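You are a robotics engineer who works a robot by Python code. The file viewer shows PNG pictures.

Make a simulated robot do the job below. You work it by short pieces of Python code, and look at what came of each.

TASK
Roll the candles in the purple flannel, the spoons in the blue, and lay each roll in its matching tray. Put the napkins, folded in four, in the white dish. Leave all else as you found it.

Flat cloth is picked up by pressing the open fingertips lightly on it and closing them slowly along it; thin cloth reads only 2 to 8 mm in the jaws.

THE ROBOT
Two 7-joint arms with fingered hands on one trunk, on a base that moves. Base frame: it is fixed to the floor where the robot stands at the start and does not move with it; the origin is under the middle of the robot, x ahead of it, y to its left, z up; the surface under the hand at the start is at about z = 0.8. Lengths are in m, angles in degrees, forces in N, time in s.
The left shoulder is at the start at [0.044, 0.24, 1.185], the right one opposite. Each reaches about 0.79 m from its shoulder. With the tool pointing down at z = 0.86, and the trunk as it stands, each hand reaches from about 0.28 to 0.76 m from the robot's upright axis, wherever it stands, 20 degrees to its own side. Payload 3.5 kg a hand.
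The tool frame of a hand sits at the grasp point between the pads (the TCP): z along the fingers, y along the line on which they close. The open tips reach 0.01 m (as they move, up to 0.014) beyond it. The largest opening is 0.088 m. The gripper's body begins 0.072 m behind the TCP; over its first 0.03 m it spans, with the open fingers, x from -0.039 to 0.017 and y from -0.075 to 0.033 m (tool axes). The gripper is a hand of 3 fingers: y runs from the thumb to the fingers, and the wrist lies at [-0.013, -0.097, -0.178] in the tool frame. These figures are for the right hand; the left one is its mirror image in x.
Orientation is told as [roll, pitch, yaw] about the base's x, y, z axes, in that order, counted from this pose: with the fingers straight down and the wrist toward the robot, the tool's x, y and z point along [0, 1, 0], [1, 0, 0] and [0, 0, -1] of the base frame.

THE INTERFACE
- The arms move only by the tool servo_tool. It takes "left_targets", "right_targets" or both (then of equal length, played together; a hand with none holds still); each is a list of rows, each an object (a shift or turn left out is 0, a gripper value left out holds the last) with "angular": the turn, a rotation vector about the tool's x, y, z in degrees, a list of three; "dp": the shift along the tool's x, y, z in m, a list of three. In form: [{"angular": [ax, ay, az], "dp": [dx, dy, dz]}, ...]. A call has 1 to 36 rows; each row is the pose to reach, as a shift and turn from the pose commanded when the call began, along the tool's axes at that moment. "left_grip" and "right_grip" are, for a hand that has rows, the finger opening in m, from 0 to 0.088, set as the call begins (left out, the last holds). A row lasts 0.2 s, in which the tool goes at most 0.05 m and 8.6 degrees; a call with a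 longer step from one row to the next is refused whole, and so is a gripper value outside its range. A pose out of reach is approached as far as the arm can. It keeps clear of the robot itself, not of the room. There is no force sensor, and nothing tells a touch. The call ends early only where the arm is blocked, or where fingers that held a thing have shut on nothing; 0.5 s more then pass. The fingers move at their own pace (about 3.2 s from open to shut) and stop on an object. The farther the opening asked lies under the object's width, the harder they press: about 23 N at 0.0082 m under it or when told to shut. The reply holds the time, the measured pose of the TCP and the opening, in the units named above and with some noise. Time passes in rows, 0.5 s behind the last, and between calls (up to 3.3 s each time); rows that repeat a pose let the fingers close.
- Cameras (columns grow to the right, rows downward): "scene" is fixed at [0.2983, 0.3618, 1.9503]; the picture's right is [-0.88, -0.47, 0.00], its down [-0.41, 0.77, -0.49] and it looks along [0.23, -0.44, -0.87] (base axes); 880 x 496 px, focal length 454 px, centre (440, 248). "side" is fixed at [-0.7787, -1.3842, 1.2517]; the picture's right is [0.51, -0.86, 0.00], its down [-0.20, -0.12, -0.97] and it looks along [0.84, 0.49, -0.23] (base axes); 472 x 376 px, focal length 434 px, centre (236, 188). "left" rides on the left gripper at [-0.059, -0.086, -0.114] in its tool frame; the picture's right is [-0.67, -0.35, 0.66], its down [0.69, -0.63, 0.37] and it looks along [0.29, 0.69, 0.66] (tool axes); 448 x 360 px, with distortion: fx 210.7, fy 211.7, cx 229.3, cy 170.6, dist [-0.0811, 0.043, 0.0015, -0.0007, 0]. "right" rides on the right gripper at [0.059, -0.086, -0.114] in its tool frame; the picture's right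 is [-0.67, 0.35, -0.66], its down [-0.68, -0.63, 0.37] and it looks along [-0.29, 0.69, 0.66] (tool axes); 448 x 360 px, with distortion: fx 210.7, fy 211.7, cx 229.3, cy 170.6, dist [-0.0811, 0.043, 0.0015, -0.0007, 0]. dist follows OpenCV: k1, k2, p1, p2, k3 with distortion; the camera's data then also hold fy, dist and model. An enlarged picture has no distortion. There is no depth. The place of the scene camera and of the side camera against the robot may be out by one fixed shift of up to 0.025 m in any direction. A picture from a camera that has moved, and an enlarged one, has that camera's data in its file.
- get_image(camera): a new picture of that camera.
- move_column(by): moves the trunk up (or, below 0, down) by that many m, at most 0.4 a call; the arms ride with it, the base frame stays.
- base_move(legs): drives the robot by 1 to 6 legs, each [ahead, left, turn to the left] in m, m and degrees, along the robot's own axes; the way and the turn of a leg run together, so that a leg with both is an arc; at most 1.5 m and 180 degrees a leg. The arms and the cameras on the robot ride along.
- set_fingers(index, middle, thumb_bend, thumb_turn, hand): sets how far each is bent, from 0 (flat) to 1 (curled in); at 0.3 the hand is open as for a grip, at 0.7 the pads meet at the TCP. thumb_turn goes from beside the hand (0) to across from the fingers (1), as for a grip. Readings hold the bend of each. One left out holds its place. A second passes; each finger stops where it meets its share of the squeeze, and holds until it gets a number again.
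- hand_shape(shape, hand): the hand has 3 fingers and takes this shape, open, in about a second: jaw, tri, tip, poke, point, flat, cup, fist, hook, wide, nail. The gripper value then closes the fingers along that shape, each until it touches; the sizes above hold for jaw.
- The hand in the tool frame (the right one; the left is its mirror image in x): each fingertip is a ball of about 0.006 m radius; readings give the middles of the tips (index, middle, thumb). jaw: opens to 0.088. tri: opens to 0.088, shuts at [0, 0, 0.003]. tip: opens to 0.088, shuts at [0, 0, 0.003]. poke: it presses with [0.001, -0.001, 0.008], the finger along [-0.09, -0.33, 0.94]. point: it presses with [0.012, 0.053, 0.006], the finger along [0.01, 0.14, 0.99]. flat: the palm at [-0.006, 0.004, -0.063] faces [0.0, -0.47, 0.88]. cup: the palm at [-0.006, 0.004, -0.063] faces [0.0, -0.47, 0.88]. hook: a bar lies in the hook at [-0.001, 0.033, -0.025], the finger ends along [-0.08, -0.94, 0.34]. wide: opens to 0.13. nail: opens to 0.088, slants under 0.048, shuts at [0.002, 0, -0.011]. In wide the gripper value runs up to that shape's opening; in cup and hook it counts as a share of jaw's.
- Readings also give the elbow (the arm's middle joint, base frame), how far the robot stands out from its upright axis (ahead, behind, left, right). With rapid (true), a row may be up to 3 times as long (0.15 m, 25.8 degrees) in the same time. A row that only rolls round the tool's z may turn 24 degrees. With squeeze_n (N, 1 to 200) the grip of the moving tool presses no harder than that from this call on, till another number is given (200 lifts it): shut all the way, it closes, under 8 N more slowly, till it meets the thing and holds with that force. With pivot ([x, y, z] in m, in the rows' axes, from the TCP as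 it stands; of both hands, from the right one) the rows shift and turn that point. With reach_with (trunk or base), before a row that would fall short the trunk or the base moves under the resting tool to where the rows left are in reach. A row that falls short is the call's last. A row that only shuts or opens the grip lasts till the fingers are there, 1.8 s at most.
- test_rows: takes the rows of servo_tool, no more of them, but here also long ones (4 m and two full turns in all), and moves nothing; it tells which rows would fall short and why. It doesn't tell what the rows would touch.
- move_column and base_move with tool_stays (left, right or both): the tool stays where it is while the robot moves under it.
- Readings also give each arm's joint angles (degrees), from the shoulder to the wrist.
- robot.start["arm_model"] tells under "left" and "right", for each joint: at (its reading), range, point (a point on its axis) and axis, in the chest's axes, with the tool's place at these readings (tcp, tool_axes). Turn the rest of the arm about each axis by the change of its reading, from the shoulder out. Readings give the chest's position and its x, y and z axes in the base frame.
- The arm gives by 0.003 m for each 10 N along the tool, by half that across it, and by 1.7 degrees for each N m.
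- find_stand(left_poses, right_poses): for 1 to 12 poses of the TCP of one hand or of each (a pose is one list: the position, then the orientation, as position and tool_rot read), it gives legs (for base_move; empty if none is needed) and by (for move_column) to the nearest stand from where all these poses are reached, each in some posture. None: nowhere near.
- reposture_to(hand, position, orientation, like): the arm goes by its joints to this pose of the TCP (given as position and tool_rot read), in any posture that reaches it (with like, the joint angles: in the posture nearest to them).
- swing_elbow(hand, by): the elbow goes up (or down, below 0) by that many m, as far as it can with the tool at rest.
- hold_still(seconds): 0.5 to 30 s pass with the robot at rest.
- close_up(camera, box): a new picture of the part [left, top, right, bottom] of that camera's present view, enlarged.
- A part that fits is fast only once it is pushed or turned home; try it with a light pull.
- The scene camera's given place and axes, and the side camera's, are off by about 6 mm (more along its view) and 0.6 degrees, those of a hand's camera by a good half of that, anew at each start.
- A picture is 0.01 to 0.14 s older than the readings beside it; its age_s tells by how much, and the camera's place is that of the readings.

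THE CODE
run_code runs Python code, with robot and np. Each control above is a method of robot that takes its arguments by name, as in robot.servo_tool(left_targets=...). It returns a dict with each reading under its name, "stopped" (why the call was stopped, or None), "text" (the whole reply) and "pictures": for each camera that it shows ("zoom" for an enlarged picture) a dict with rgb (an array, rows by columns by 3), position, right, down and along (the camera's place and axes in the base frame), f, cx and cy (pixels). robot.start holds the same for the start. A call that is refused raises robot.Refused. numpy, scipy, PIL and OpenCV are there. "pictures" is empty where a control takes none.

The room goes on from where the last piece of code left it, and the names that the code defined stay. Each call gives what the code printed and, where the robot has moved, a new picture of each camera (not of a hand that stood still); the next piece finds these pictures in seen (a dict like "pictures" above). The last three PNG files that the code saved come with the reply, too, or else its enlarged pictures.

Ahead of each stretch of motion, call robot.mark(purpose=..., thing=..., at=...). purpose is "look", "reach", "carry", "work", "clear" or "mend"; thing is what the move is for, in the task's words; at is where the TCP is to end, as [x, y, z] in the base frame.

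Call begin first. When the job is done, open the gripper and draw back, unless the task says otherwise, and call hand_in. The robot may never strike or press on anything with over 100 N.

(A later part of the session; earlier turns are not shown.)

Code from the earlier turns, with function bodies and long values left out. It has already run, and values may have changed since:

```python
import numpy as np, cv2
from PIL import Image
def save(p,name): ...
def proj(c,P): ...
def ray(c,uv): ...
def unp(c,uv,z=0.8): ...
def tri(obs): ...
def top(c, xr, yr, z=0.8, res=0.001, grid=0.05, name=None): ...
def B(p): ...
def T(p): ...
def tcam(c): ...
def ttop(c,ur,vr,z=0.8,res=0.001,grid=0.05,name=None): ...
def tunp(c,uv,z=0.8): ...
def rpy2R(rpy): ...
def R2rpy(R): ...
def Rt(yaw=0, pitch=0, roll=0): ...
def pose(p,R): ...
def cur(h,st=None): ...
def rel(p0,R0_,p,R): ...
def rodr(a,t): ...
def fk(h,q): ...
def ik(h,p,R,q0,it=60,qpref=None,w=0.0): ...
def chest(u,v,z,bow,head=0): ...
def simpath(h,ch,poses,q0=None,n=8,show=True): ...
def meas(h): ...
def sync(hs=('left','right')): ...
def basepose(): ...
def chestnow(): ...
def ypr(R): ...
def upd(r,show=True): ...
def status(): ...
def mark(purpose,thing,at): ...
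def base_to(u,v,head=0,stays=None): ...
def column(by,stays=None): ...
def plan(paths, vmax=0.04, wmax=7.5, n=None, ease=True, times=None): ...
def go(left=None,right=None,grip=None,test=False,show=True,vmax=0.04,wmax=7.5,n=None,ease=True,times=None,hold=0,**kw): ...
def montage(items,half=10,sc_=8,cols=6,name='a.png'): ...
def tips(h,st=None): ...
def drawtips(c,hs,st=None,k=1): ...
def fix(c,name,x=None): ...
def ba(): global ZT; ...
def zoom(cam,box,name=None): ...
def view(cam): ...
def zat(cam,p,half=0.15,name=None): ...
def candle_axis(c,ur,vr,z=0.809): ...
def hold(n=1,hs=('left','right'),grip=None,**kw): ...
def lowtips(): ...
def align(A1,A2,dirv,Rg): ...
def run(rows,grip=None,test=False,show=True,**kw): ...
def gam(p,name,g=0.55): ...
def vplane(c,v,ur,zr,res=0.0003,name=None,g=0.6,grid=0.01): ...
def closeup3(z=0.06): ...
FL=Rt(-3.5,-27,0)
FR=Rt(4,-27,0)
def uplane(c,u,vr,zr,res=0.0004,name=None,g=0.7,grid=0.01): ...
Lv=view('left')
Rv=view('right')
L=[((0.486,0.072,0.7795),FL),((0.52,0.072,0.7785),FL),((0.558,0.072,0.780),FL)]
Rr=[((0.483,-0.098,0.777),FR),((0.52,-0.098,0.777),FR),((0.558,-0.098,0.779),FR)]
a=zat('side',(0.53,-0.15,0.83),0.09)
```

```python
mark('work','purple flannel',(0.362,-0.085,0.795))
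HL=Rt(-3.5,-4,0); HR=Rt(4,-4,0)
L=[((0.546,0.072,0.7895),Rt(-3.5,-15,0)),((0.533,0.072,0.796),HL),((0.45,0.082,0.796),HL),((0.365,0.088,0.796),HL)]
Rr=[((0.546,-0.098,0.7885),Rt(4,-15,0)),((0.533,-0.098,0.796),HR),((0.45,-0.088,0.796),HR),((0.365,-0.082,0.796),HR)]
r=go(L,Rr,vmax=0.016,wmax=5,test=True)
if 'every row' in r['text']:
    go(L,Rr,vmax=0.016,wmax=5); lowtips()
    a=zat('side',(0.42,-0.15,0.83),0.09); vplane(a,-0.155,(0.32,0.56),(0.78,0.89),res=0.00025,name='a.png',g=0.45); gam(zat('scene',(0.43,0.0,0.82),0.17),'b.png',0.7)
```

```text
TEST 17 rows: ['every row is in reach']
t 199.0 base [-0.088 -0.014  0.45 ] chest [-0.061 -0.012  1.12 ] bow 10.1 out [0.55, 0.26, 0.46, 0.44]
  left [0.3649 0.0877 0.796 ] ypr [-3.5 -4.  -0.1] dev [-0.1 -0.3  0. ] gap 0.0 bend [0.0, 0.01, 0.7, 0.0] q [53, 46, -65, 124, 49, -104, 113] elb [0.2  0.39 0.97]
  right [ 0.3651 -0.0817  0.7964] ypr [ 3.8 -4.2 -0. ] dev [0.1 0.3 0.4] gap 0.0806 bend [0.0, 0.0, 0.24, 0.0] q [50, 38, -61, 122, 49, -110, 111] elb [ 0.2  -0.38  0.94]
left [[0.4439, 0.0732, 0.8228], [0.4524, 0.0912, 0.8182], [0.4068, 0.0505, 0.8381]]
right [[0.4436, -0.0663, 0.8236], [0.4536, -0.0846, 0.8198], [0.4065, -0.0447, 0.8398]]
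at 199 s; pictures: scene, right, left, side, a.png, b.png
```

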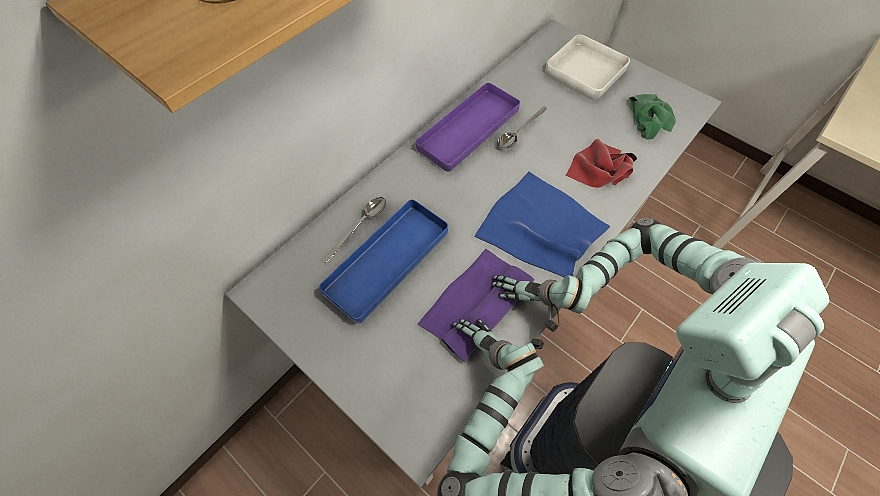

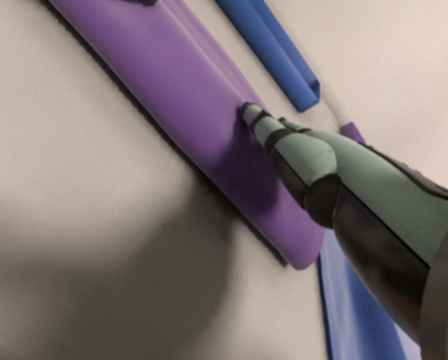

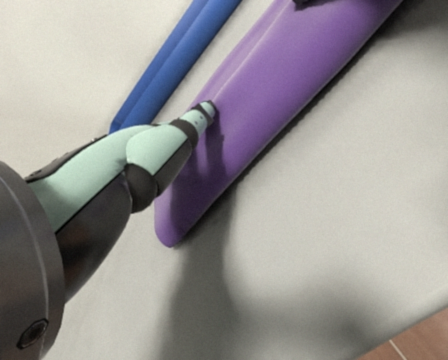

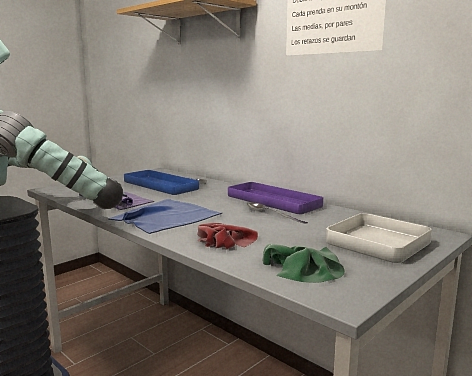

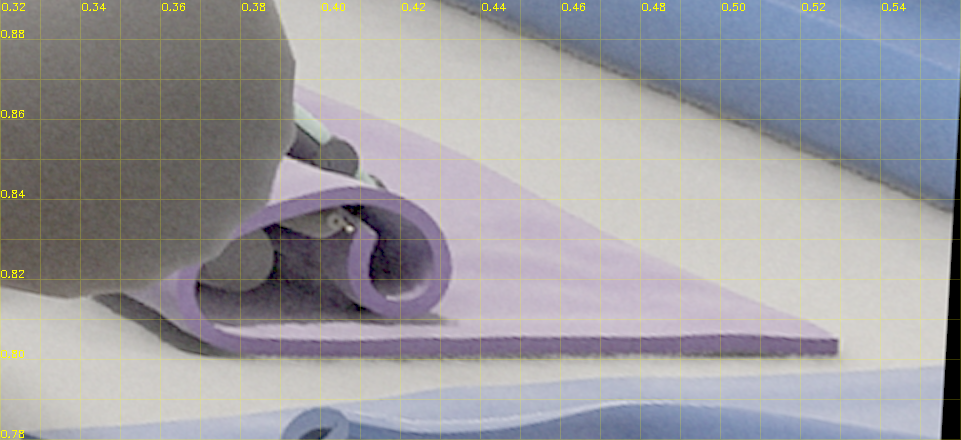

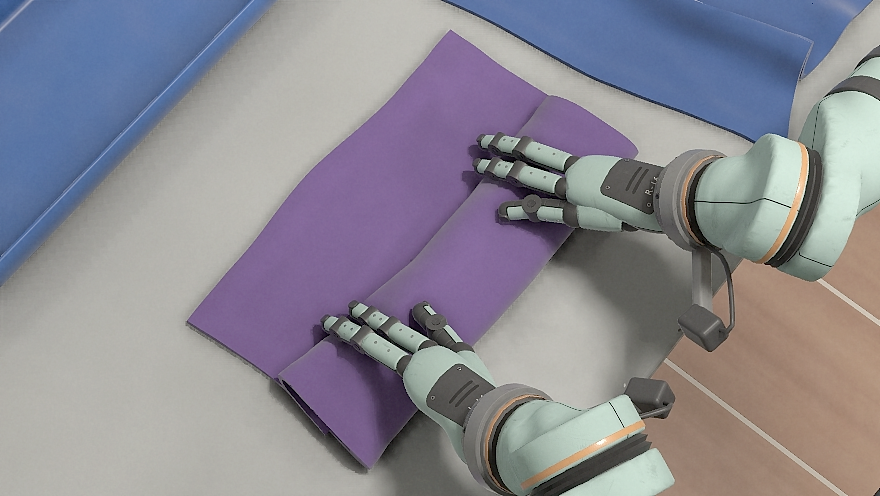

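```python
mark('work','purple flannel',(0.405,-0.082,0.796))
go([((0.380,0.088,0.804),Rt(-3.5,-14,0)),((0.405,0.088,0.797),FL)],[((0.380,-0.082,0.804),Rt(4,-14,0)),((0.405,-0.082,0.797),FR)],vmax=0.015,wmax=6); lowtips()
Lv=view('left'); Rv=view('right')
Image.fromarray(np.vstack([uplane(c,0.405,(-0.18,0.19),(0.79,0.88),res=0.0003) for c in (Lv,Rv)])).save('a.png')
ttop(zat('scene',(0.43,0.0,0.81),0.19),(0.30,0.58),(-0.19,0.19),z=0.82,res=0.0004,grid=0.02,name='b.png');
```

```text
t 200.9 base [-0.088 -0.014  0.45 ] chest [-0.061 -0.012  1.12 ] bow 10.1 out [0.57, 0.26, 0.46, 0.44]
  left [0.4043 0.088  0.7967] ypr [ -3.7 -26.8   0.1] dev [-0.7  0.  -0.3] gap 0.0 bend [0.0, 0.01, 0.7, 0.0] q [50, 45, -73, 121, 15, -95, 118] elb [0.18 0.39 0.95]
  right [ 0.4046 -0.0812  0.7973] ypr [  4.2 -26.8  -0.1] dev [-0.4  0.8  0.3] gap 0.0 bend [0.0, 0.0, 0.32, 0.0] q [49, 39, -70, 119, 14, -98, 115] elb [ 0.19 -0.39  0.93]
left [[0.4667, 0.0753, 0.8523], [0.4764, 0.0923, 0.8509], [0.4264, 0.0519, 0.8525]]
right [[0.4672, -0.0663, 0.8521], [0.4774, -0.0845, 0.8528], [0.4272, -0.0446, 0.8545]]
at 201 s; pictures: scene, right, left, side, a.png, b.png
```

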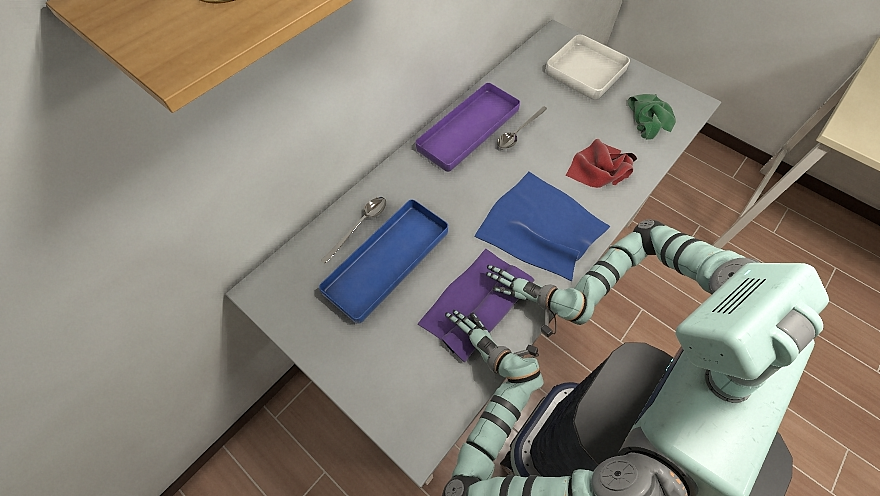

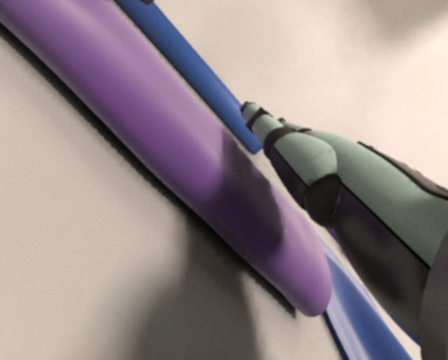

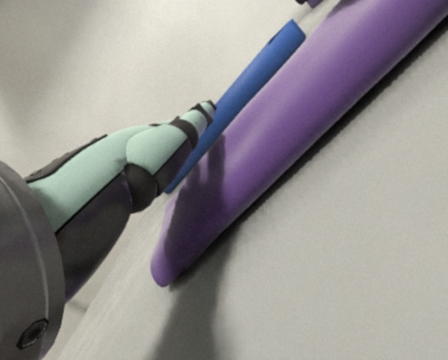

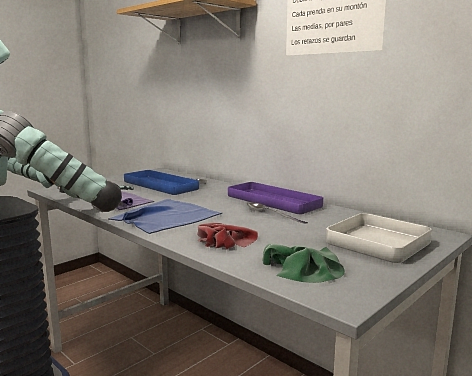

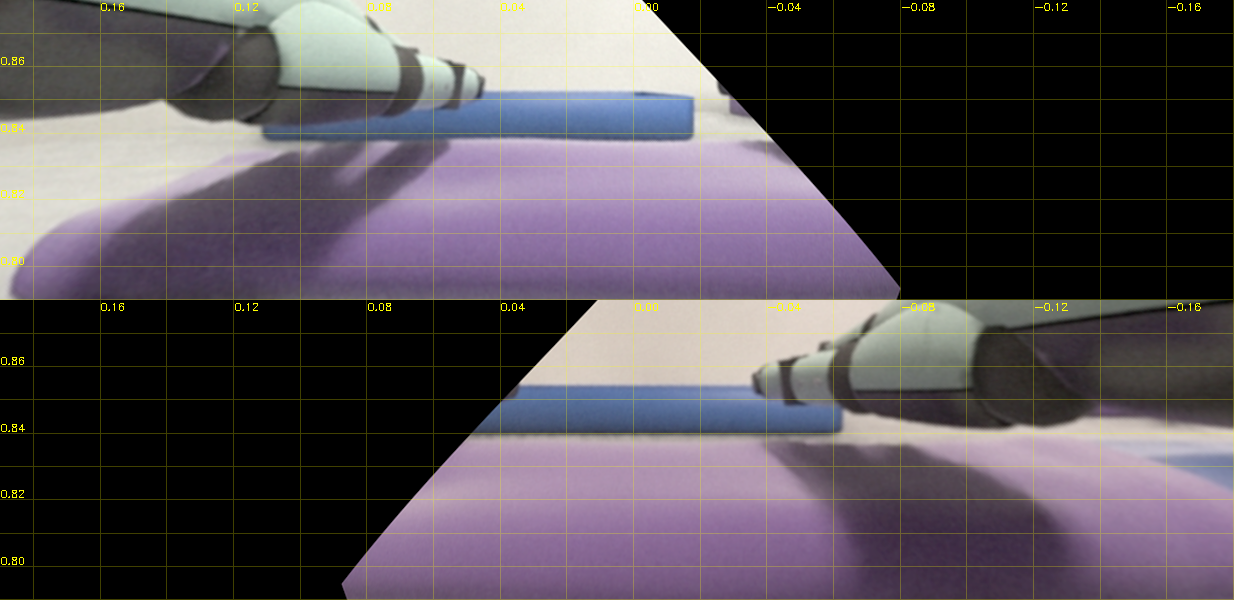

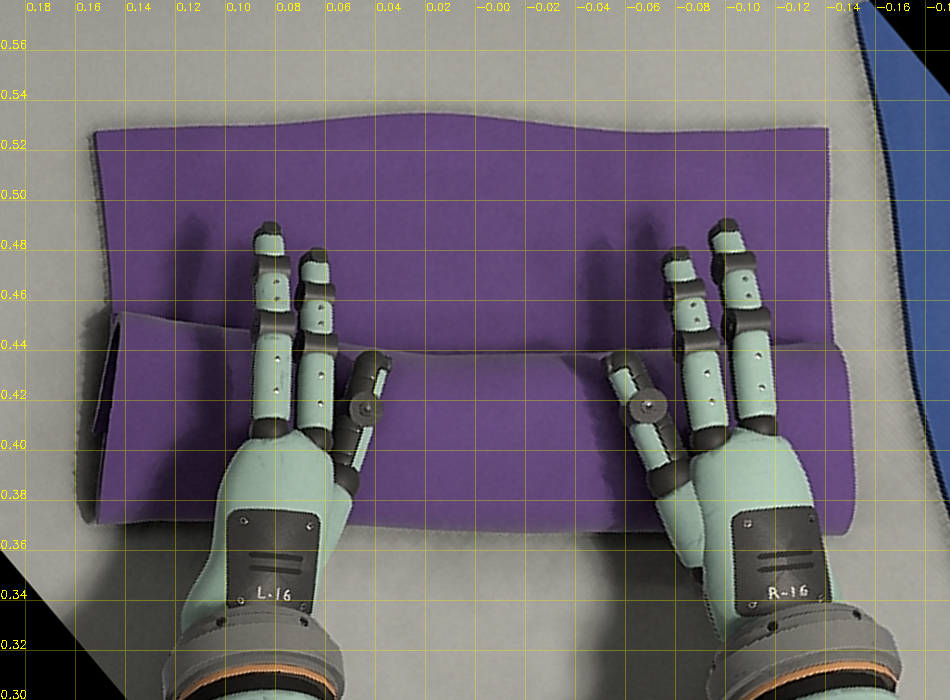

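```python
FL=Rt(-3.5,-25.5,0); FR=Rt(4,-25.5,0)
L=[((0.406,0.088,0.7845),FL),((0.44,0.088,0.7805),FL),((0.475,0.088,0.7785),FL)]
Rr=[((0.406,-0.082,0.7835),FR),((0.44,-0.082,0.7795),FR),((0.475,-0.082,0.777),FR)]
mark('work','purple flannel',Rr[-1][0])
go(L,Rr,times=[2,3,3],ease=False); lowtips()
a=zat('side',(0.46,-0.15,0.83),0.09); vplane(a,-0.15,(0.36,0.60),(0.78,0.89),res=0.00025,name='a.png',g=0.45)
ttop(zat('scene',(0.46,0.0,0.81),0.19),(0.33,0.61),(-0.19,0.19),z=0.82,res=0.0004,grid=0.02,name='b.png');
```

```text
t 203.0 base [-0.089 -0.014  0.45 ] chest [-0.061 -0.012  1.121] bow 10.1 out [0.64, 0.26, 0.44, 0.42]
  left [0.4744 0.0873 0.7793] ypr [ -3.5 -25.7  -0.3] dev [-0.6 -0.7  0.8] gap 0.0 bend [0.0, 0.01, 0.7, 0.0] q [57, 43, -73, 105, 15, -80, 114] elb [0.21 0.37 0.97]
  right [ 0.4748 -0.0823  0.7783] ypr [  4.3 -25.5  -0.2] dev [-0.2 -0.3  1.3] gap 0.0 bend [0.0, 0.0, 0.32, 0.0] q [56, 38, -71, 103, 15, -83, 112] elb [ 0.22 -0.37  0.96]
left [[0.5378, 0.0747, 0.8337], [0.5475, 0.0918, 0.8321], [0.4969, 0.0518, 0.8358]]
right [[0.5386, -0.0673, 0.8316], [0.5488, -0.0855, 0.8322], [0.4974, -0.0452, 0.8335]]
at 203 s; pictures: scene, right, left, side, a.png, b.png
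```

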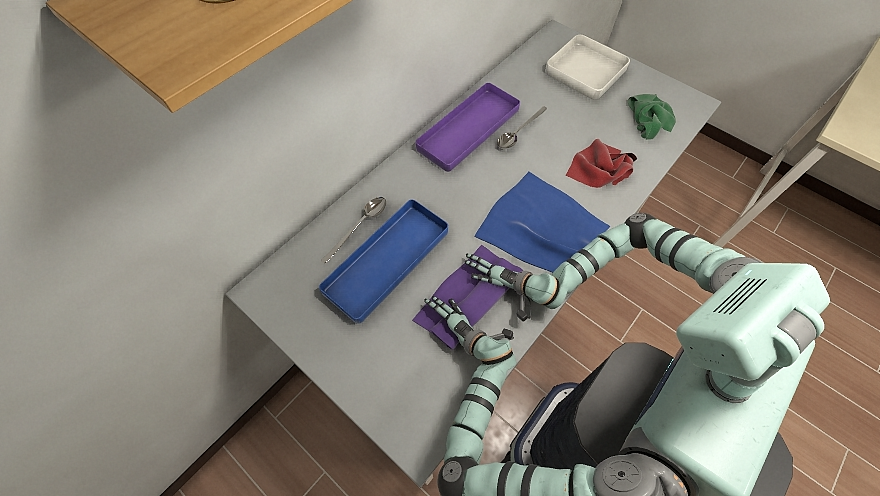

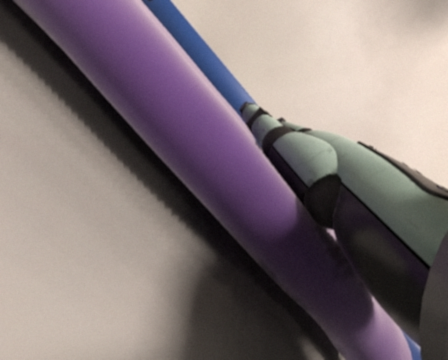

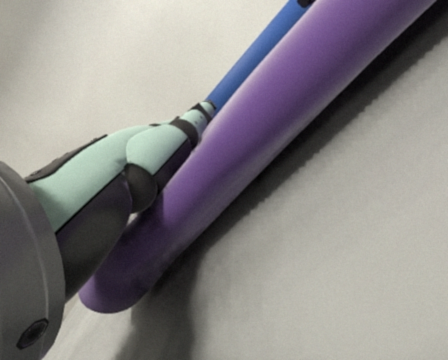

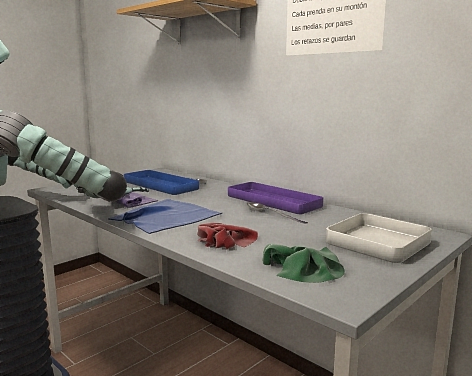

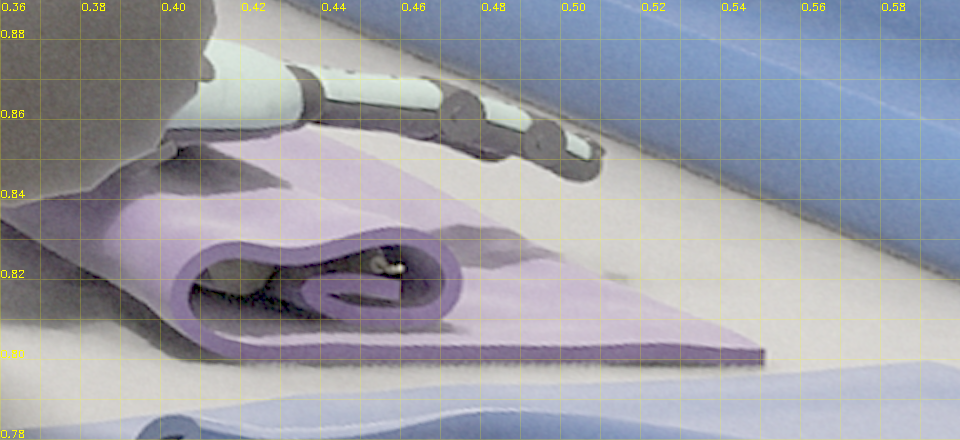

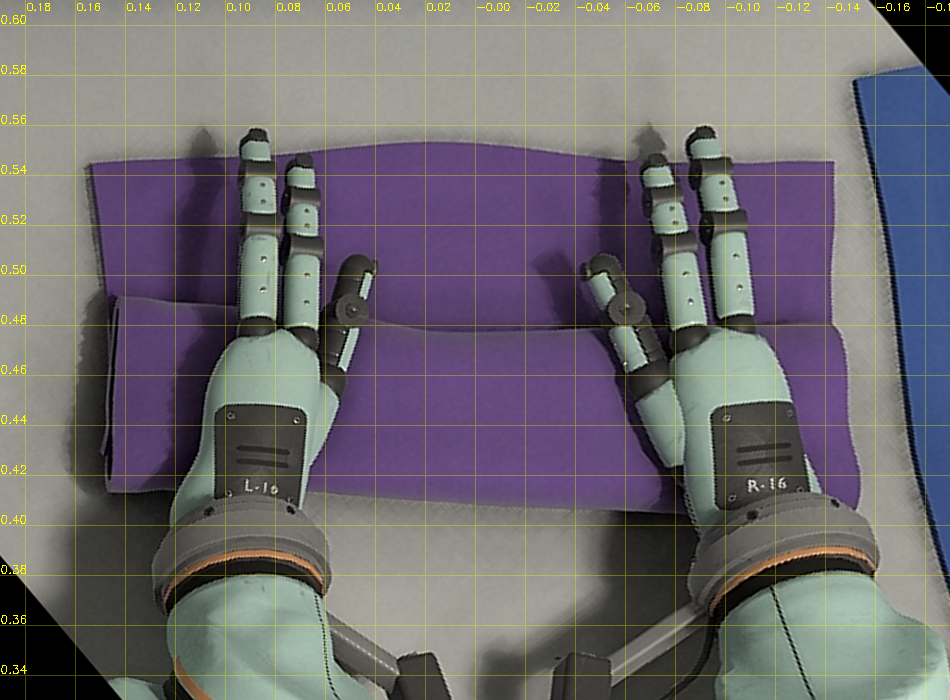

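```python
mark('reach','purple flannel',(0.54,-0.09,0.835))
go([((0.476,0.090,0.80),FL),((0.50,0.094,0.865),Rt(-1,-5,-1))],[((0.476,-0.084,0.80),FR),((0.50,-0.088,0.865),Rt(1,-5,1))],vmax=0.025,show=False)
for h in('left','right'):
    r=robot.hand_shape(shape='jaw',hand=h); upd(r,False)
go([((0.541,0.097,0.85),Rt(0,4,-2))],[((0.541,-0.090,0.85),Rt(0,4,2))],grip=0.034,n=4,hold=3); lowtips()
Lv=view('left'); Rv=view('right')
Image.fromarray(np.hstack([ttop(Lv,(0.42,0.62),(-0.18,0.18),z=0.804,res=0.0006),ttop(Rv,(0.42,0.62),(-0.18,0.18),z=0.804,res=0.0006)])).save('b.png')
```

```text
t 209.1 base [-0.088 -0.014  0.45 ] chest [-0.059 -0.012  1.12 ] bow 10.2 out [0.68, 0.26, 0.42, 0.4]
  left [0.5409 0.0967 0.8493] ypr [-0.2  3.8 -2.3] dev [-0.1 -0.3 -0.7] gap 0.0309 bend [0.56, 0.55, 0.56, 1.0] q [76, 41, -64, 83, 71, -81, 85] elb [0.27 0.34 1.05]
  right [ 0.5408 -0.0904  0.8495] ypr [-0.1  4.1  2.1] dev [-0.2 -0.4 -0.5] gap 0.033 bend [0.55, 0.55, 0.55, 1.0] q [74, 35, -58, 81, 69, -87, 86] elb [ 0.27 -0.33  1.03]
left [[0.5618, 0.0918, 0.8447], [0.5624, 0.1054, 0.8448], [0.5194, 0.0974, 0.8489]]
right [[0.5622, -0.0854, 0.8455], [0.5636, -0.0992, 0.8445], [0.5181, -0.0907, 0.8483]]
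at 209 s; pictures: scene, right, left, side, b.png
```

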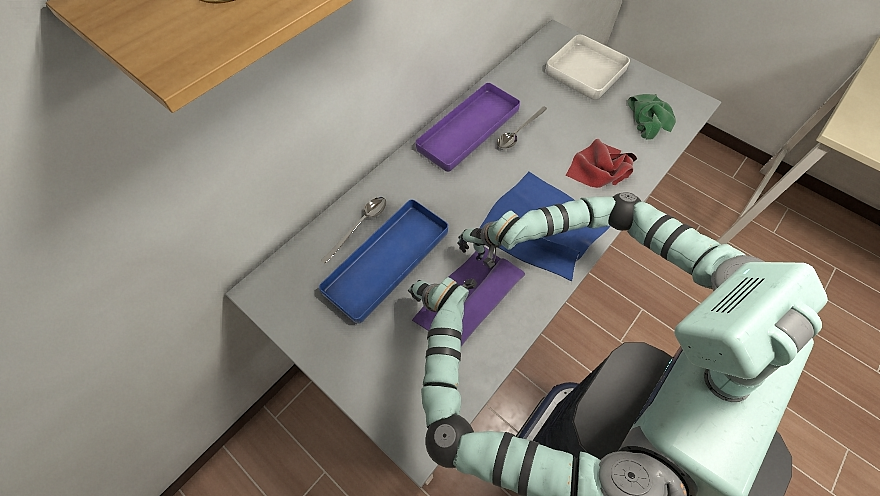

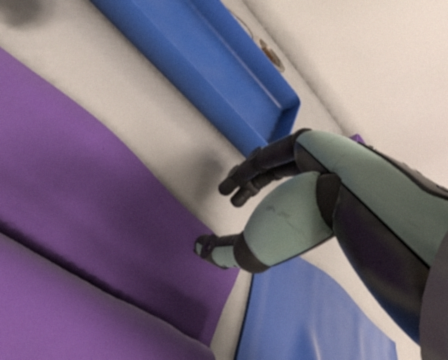

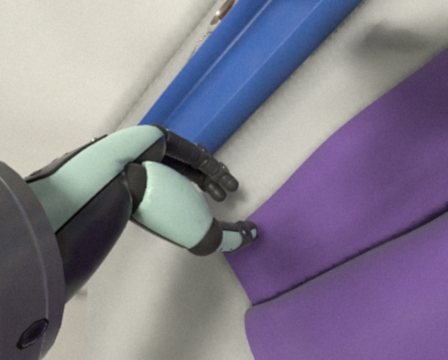

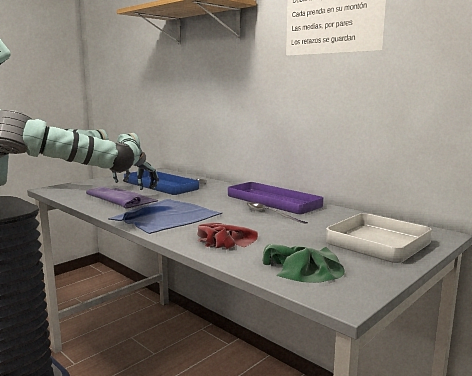

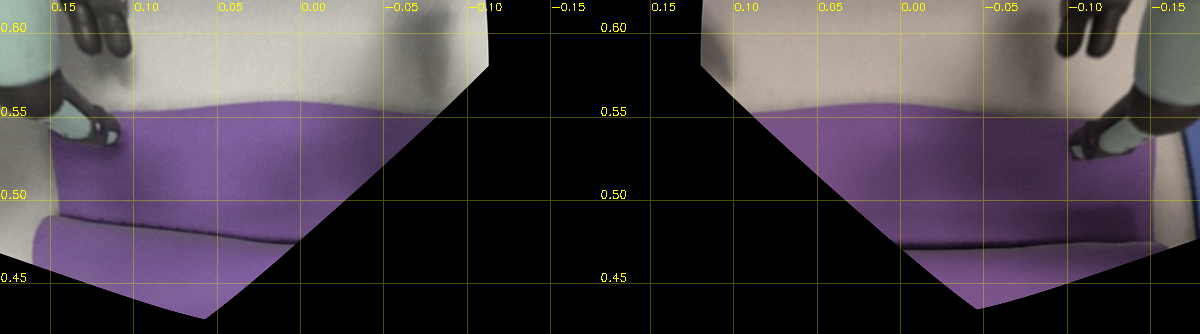

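```python
def pinch_far(pl,pr,p=4):
    L=Rt(0,p,-2); R_=Rt(0,p,2)
    go([((pl[0],pl[1],0.809),L)],[((pr[0],pr[1],0.8093),R_)],vmax=0.014,show=False); lowtips()
    go([((pl[0]-0.01,pl[1],0.808),L)],[((pr[0]-0.01,pr[1],0.8083),R_)],n=7,ease=False,grip=0.0,squeeze_n=22); lowtips()
pinch_far((0.549,0.097),(0.545,-0.090))
mark('work','purple flannel',(0.50,-0.09,0.895))
go([((0.530,0.097,0.85),Rt(0,2,-2)),((0.508,0.097,0.895),Rt(0,0,-2))],[((0.526,-0.09,0.85),Rt(0,2,2)),((0.503,-0.09,0.895),Rt(0,0,2))],vmax=0.011)
a=zat('side',(0.45,-0.15,0.85),0.09); vplane(a,-0.15,(0.34,0.56),(0.78,0.92),res=0.00025,name='a.png',g=0.45); gam(zat('scene',(0.45,0.0,0.83),0.18),'b.png',0.7)
```

```text
left [[0.572, 0.0914, 0.8058], [0.5709, 0.1048, 0.8065], [0.5248, 0.0968, 0.8094]]
right [[0.5672, -0.0849, 0.8062], [0.5676, -0.0991, 0.8059], [0.5202, -0.0907, 0.8096]]
t 212.2 base [-0.088 -0.014  0.45 ] chest [-0.061 -0.012  1.12 ] bow 10.1 out [0.67, 0.26, 0.41, 0.39]
  left [0.5391 0.0959 0.8102] ypr [-0.2  3.7 -2.4] dev [ 0.1 -1.1  2.2] gap 0.0008 bend [0.7, 0.71, 0.65, 1.0] q [73, 39, -65, 80, 66, -76, 84] elb [0.26 0.33 1.03]
  right [ 0.5359 -0.09    0.8107] ypr [-0.1  4.   2.2] dev [0.9 0.  2.4] gap 0.0 bend [0.7, 0.71, 0.69, 1.0] q [70, 34, -60, 79, 64, -83, 86] elb [ 0.27 -0.33  1.01]
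left [[0.5409, 0.0912, 0.8074], [0.5402, 0.1055, 0.807], [0.527, 0.0951, 0.8087]]
right [[0.5387, -0.084, 0.8065], [0.5375, -0.0996, 0.8062], [0.5241, -0.0901, 0.8084]]
t 215.1 base [-0.088 -0.014  0.45 ] chest [-0.059 -0.012  1.12 ] bow 10.2 out [0.63, 0.26, 0.44, 0.42]
  left [0.508  0.0958 0.8949] ypr [ 0.3  0.1 -2.2] dev [ 0.  -1.2 -0.1] gap 0.0 bend [0.7, 0.72, 0.67, 1.0] q [78, 47, -64, 98, 73, -89, 96] elb [0.26 0.36 1.07]
  right [ 0.5031 -0.0905  0.8947] ypr [-0.1  0.   2.2] dev [ 0.1 -0.5 -0.3] gap 0.0 bend [0.7, 0.71, 0.69, 1.0] q [74, 41, -58, 98, 71, -97, 98] elb [ 0.27 -0.36  1.05]
at 215 s; pictures: scene, right, left, side, a.png, b.png
```

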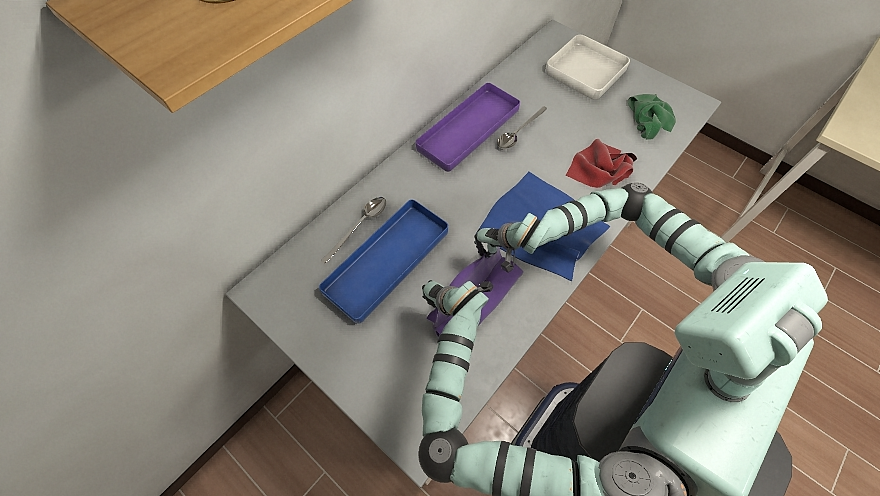

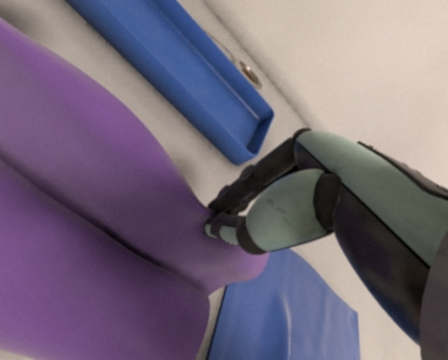

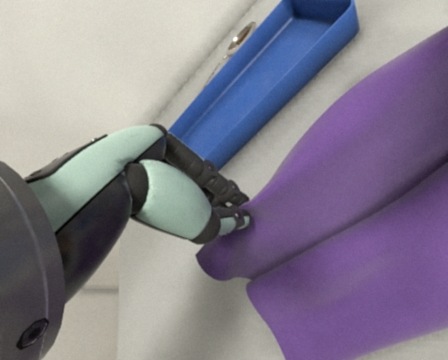

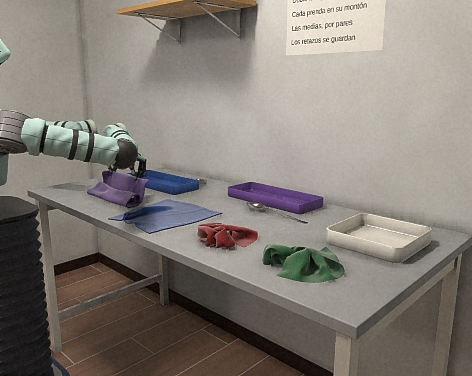

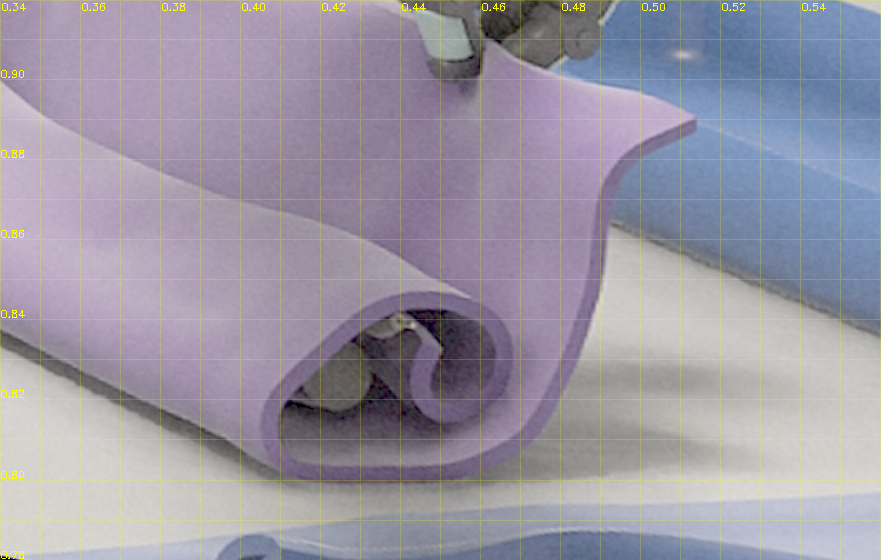

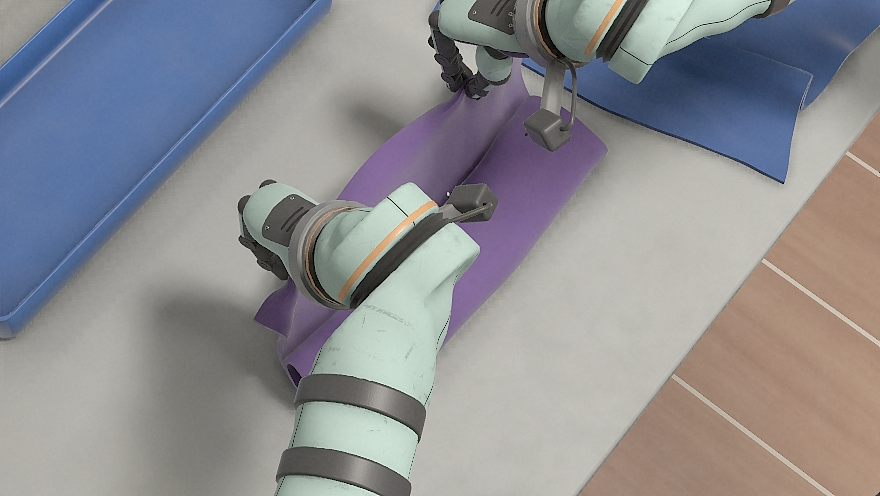

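```python
status()
```

```text
t 215.1 base [-0.088 -0.014  0.45 ] chest [-0.059 -0.012  1.12 ] bow 10.2 out [0.63, 0.26, 0.44, 0.42]
  left [0.508  0.0958 0.8949] ypr [ 0.3  0.1 -2.2] dev [ 0.  -1.2 -0.1] gap 0.0 bend [0.7, 0.72, 0.67, 1.0] q [78, 47, -64, 98, 73, -89, 96] elb [0.26 0.36 1.07]
  right [ 0.5031 -0.0905  0.8947] ypr [-0.1  0.   2.2] dev [ 0.1 -0.5 -0.3] gap 0.0 bend [0.7, 0.71, 0.69, 1.0] q [74, 41, -58, 98, 71, -97, 98] elb [ 0.27 -0.36  1.05]
at 215 s; pictures: none, as the robot has not moved
```

```python
c=zat('side',(0.45,-0.15,0.85),0.13)
vplane(c,-0.15,(0.34,0.58),(0.79,0.93),0.0003,'a.png')
zat('scene',(0.46,0.0,0.83),0.2,'b.png')
gam(view('right'),'c.png')
```

```text
at 215 s; pictures: a.png, b.png, c.png
```

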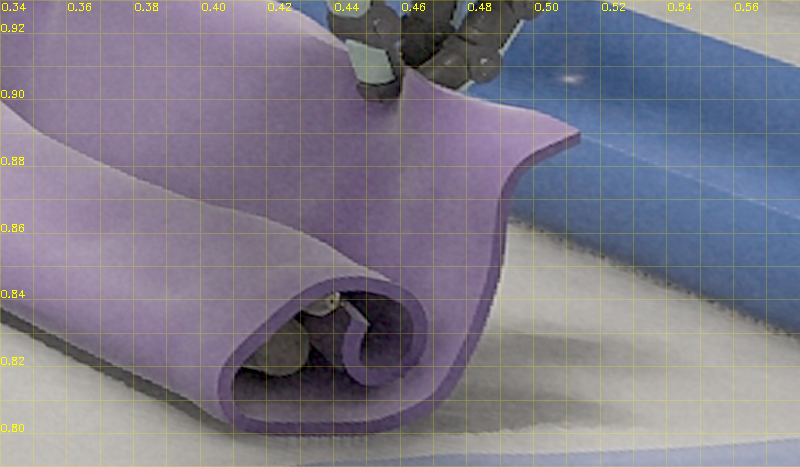

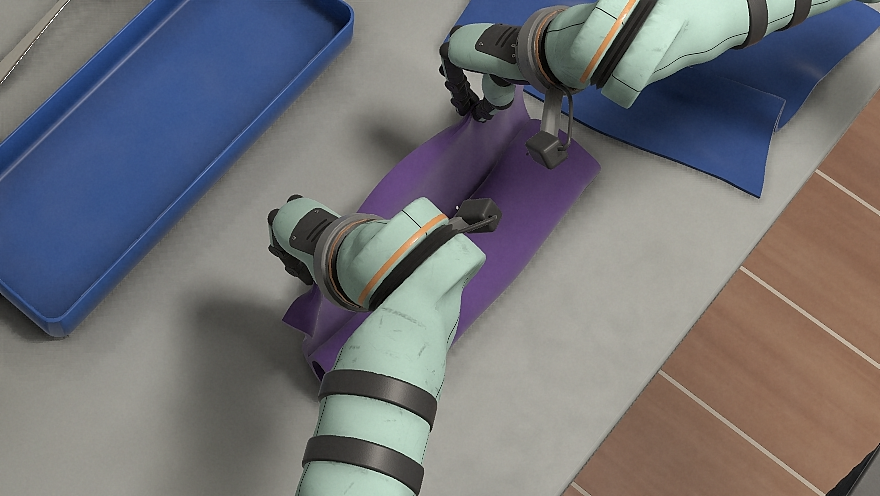

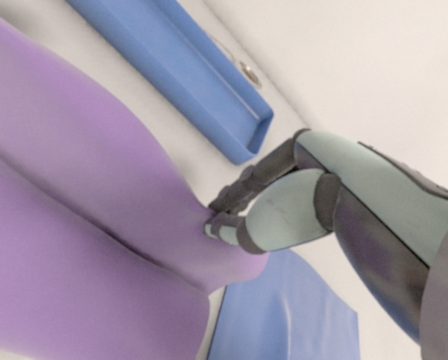

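```python
mark('work','purple flannel',(0.48,0.0,0.925))
go([((0.483,0.097,0.923),Rt(0,0,-2))],[((0.480,-0.090,0.923),Rt(0,0,2))],vmax=0.012)
c=zat('side',(0.45,-0.15,0.85),0.13)
vplane(c,-0.15,(0.34,0.58),(0.79,0.93),0.0003,'a.png')
zat('scene',(0.46,0.0,0.83),0.2,'b.png')
gam(view('left'),'c.png')
```

```text
t 216.7 base [-0.088 -0.014  0.45 ] chest [-0.06  -0.012  1.12 ] bow 10.2 out [0.61, 0.26, 0.45, 0.43]
  left [0.483  0.0965 0.9228] ypr [ 0.3  0.1 -2.2] dev [ 0.  -0.5 -0.2] gap 0.0 bend [0.7, 0.72, 0.67, 1.0] q [80, 51, -63, 106, 77, -95, 102] elb [0.26 0.37 1.09]
  right [ 0.4799 -0.0902  0.9224] ypr [-0.   0.1  2.2] dev [-0.1 -0.2 -0.6] gap 0.0 bend [0.7, 0.71, 0.69, 1.0] q [76, 44, -57, 104, 77, -103, 104] elb [ 0.27 -0.37  1.06]
at 217 s; pictures: scene, right, left, side, a.png, b.png, c.png
```

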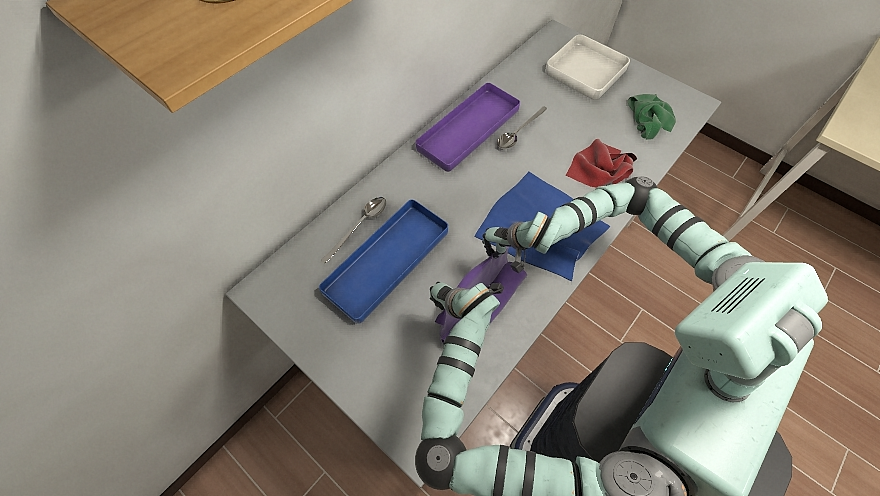

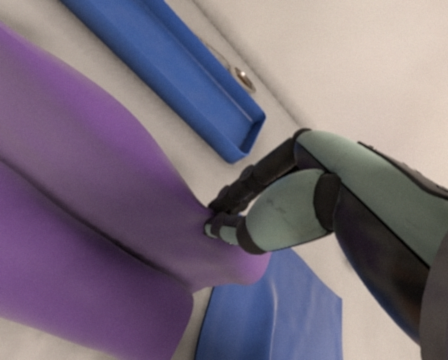

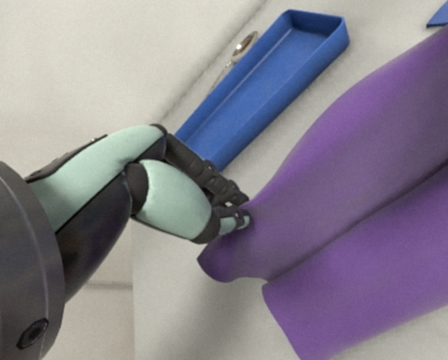

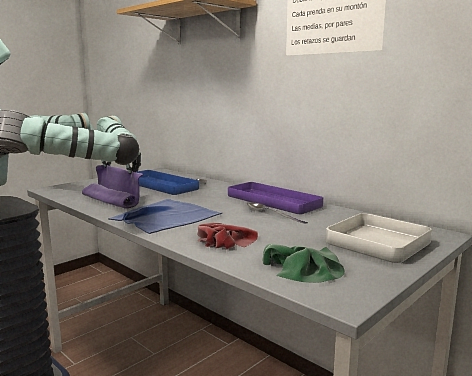

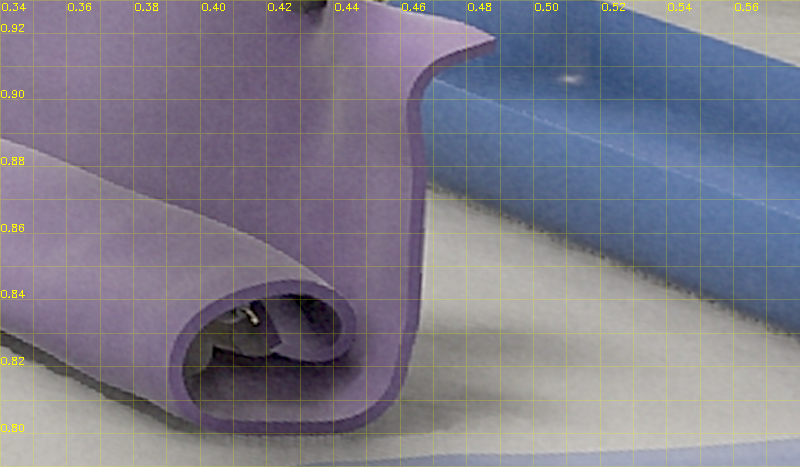

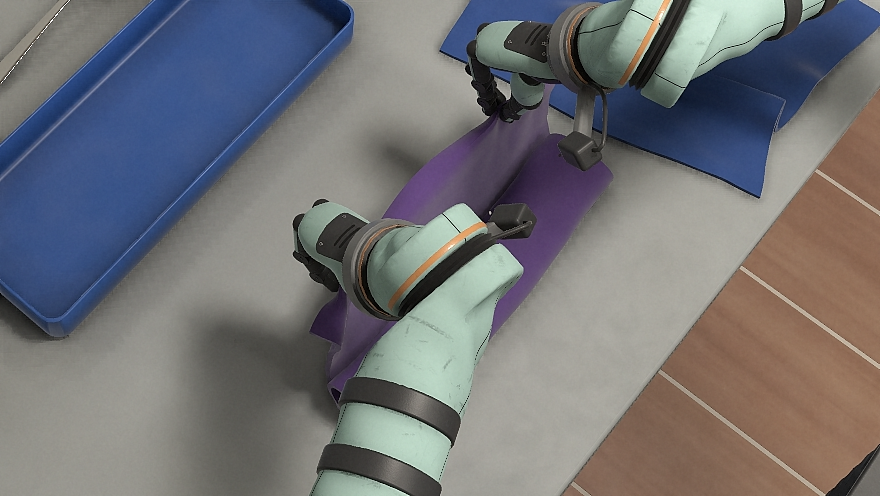

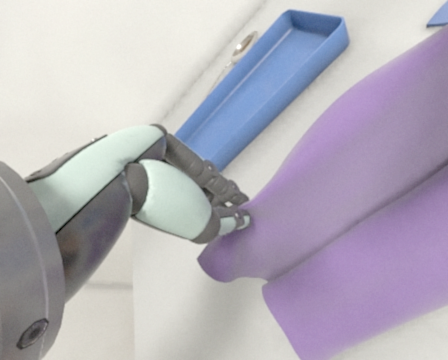

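```python
wp=[(0.450,0.925,0),(0.415,0.916,-3),(0.386,0.898,-6),(0.366,0.858,-10),(0.366,0.832,-13),(0.370,0.819,-14)]
Lp=[((u,0.097,z),Rt(0,p,-2)) for u,z,p in wp]; Rp=[((u-0.002,-0.090,z),Rt(0,p,2)) for u,z,p in wp]
go(Lp,Rp,test=True,vmax=0.018)
```

```text
TEST 12 rows: ['every row is in reach']
at 217 s; pictures: scene, side
```

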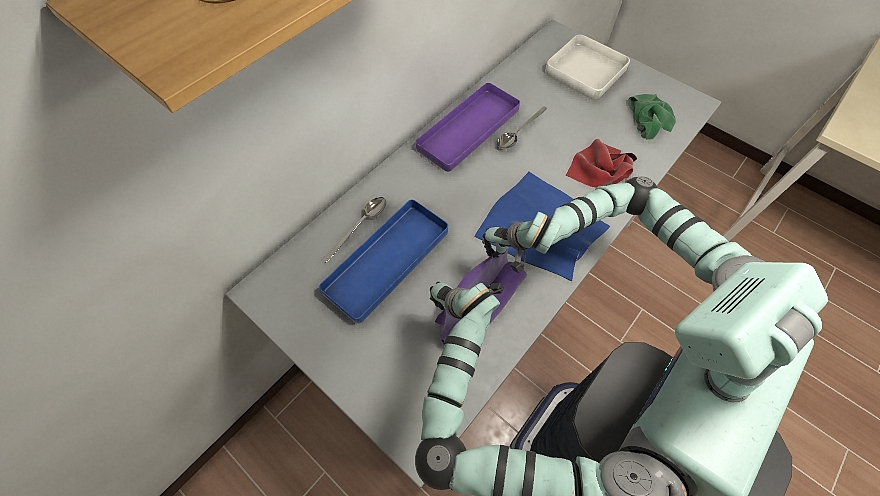

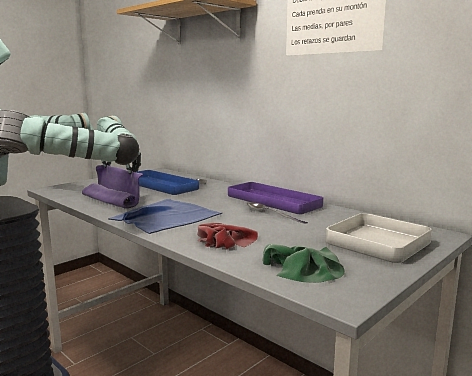

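```python
mark('work','purple flannel',(0.37,0.0,0.82))
go(Lp[:4],Rp[:4],vmax=0.018)
c=zat('side',(0.42,-0.15,0.85),0.13)
vplane(c,-0.15,(0.30,0.54),(0.79,0.93),0.0003,'a.png')
zat('scene',(0.42,0.0,0.83),0.2,'b.png')
gam(view('left'),'c.png')
```

```text
t 219.3 base [-0.088 -0.014  0.45 ] chest [-0.06  -0.012  1.12 ] bow 10.1 out [0.48, 0.26, 0.47, 0.44]
  left [0.3655 0.0966 0.8574] ypr [  0.  -10.1  -1.9] dev [-0.5 -0.4 -0.6] gap 0.0 bend [0.7, 0.72, 0.67, 1.0] q [67, 53, -73, 133, 55, -109, 130] elb [0.22 0.4  1.04]
  right [ 0.3635 -0.0902  0.8571] ypr [-0.2 -9.8  2.1] dev [-0.5 -0.2 -0.9] gap 0.0 bend [0.7, 0.71, 0.69, 1.0] q [64, 46, -69, 131, 58, -117, 131] elb [ 0.23 -0.4   1.01]
at 220 s; pictures: scene, right, left, side, a.png, b.png, c.png
```

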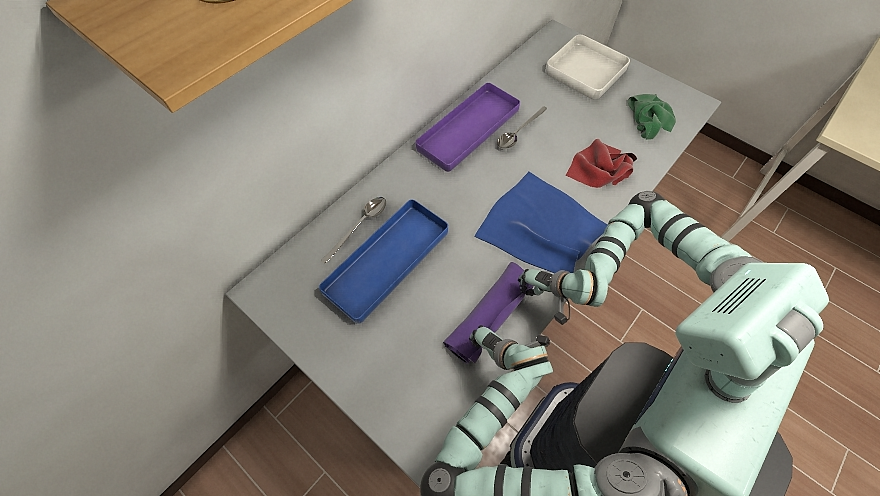

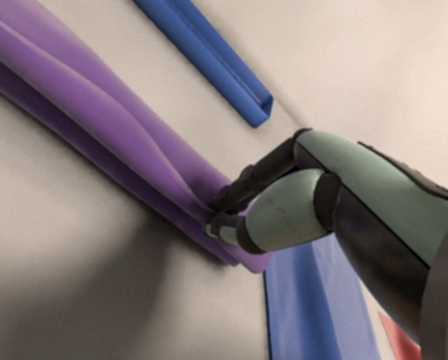

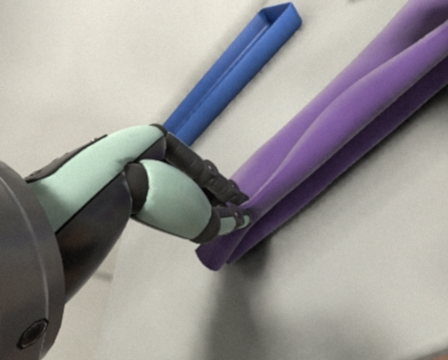

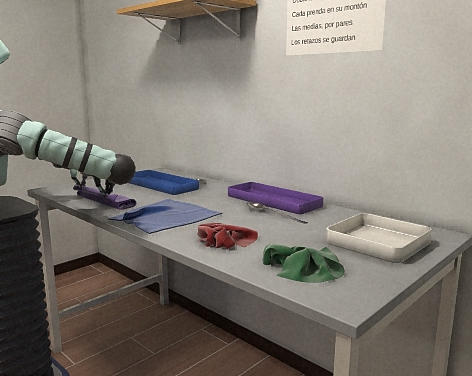

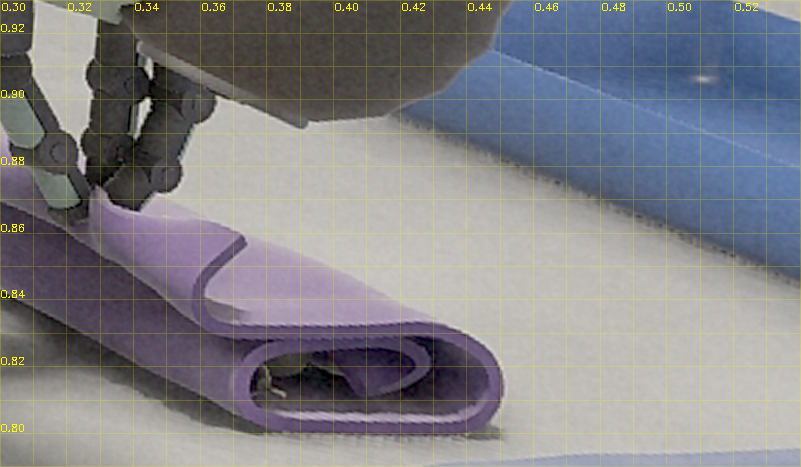

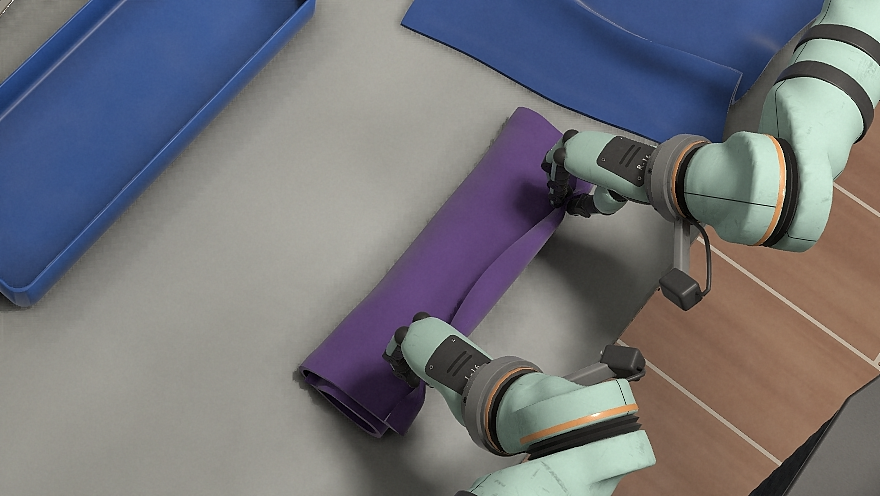

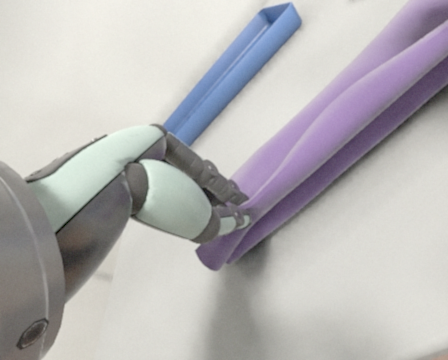

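```python
c=zat('side',(0.41,-0.1,0.82),0.07); gam(c,'a.png',0.45)
c=zat('scene',(0.41,0.15,0.82),0.07); gam(c,'b.png',0.45)
c=zat('scene',(0.42,0.0,0.83),0.22); ttop(c,(0.30,0.52),(-0.2,0.2),0.825,0.0005,0.02,'c.png')
```

```text
at 220 s; pictures: a.png, b.png, c.png
```

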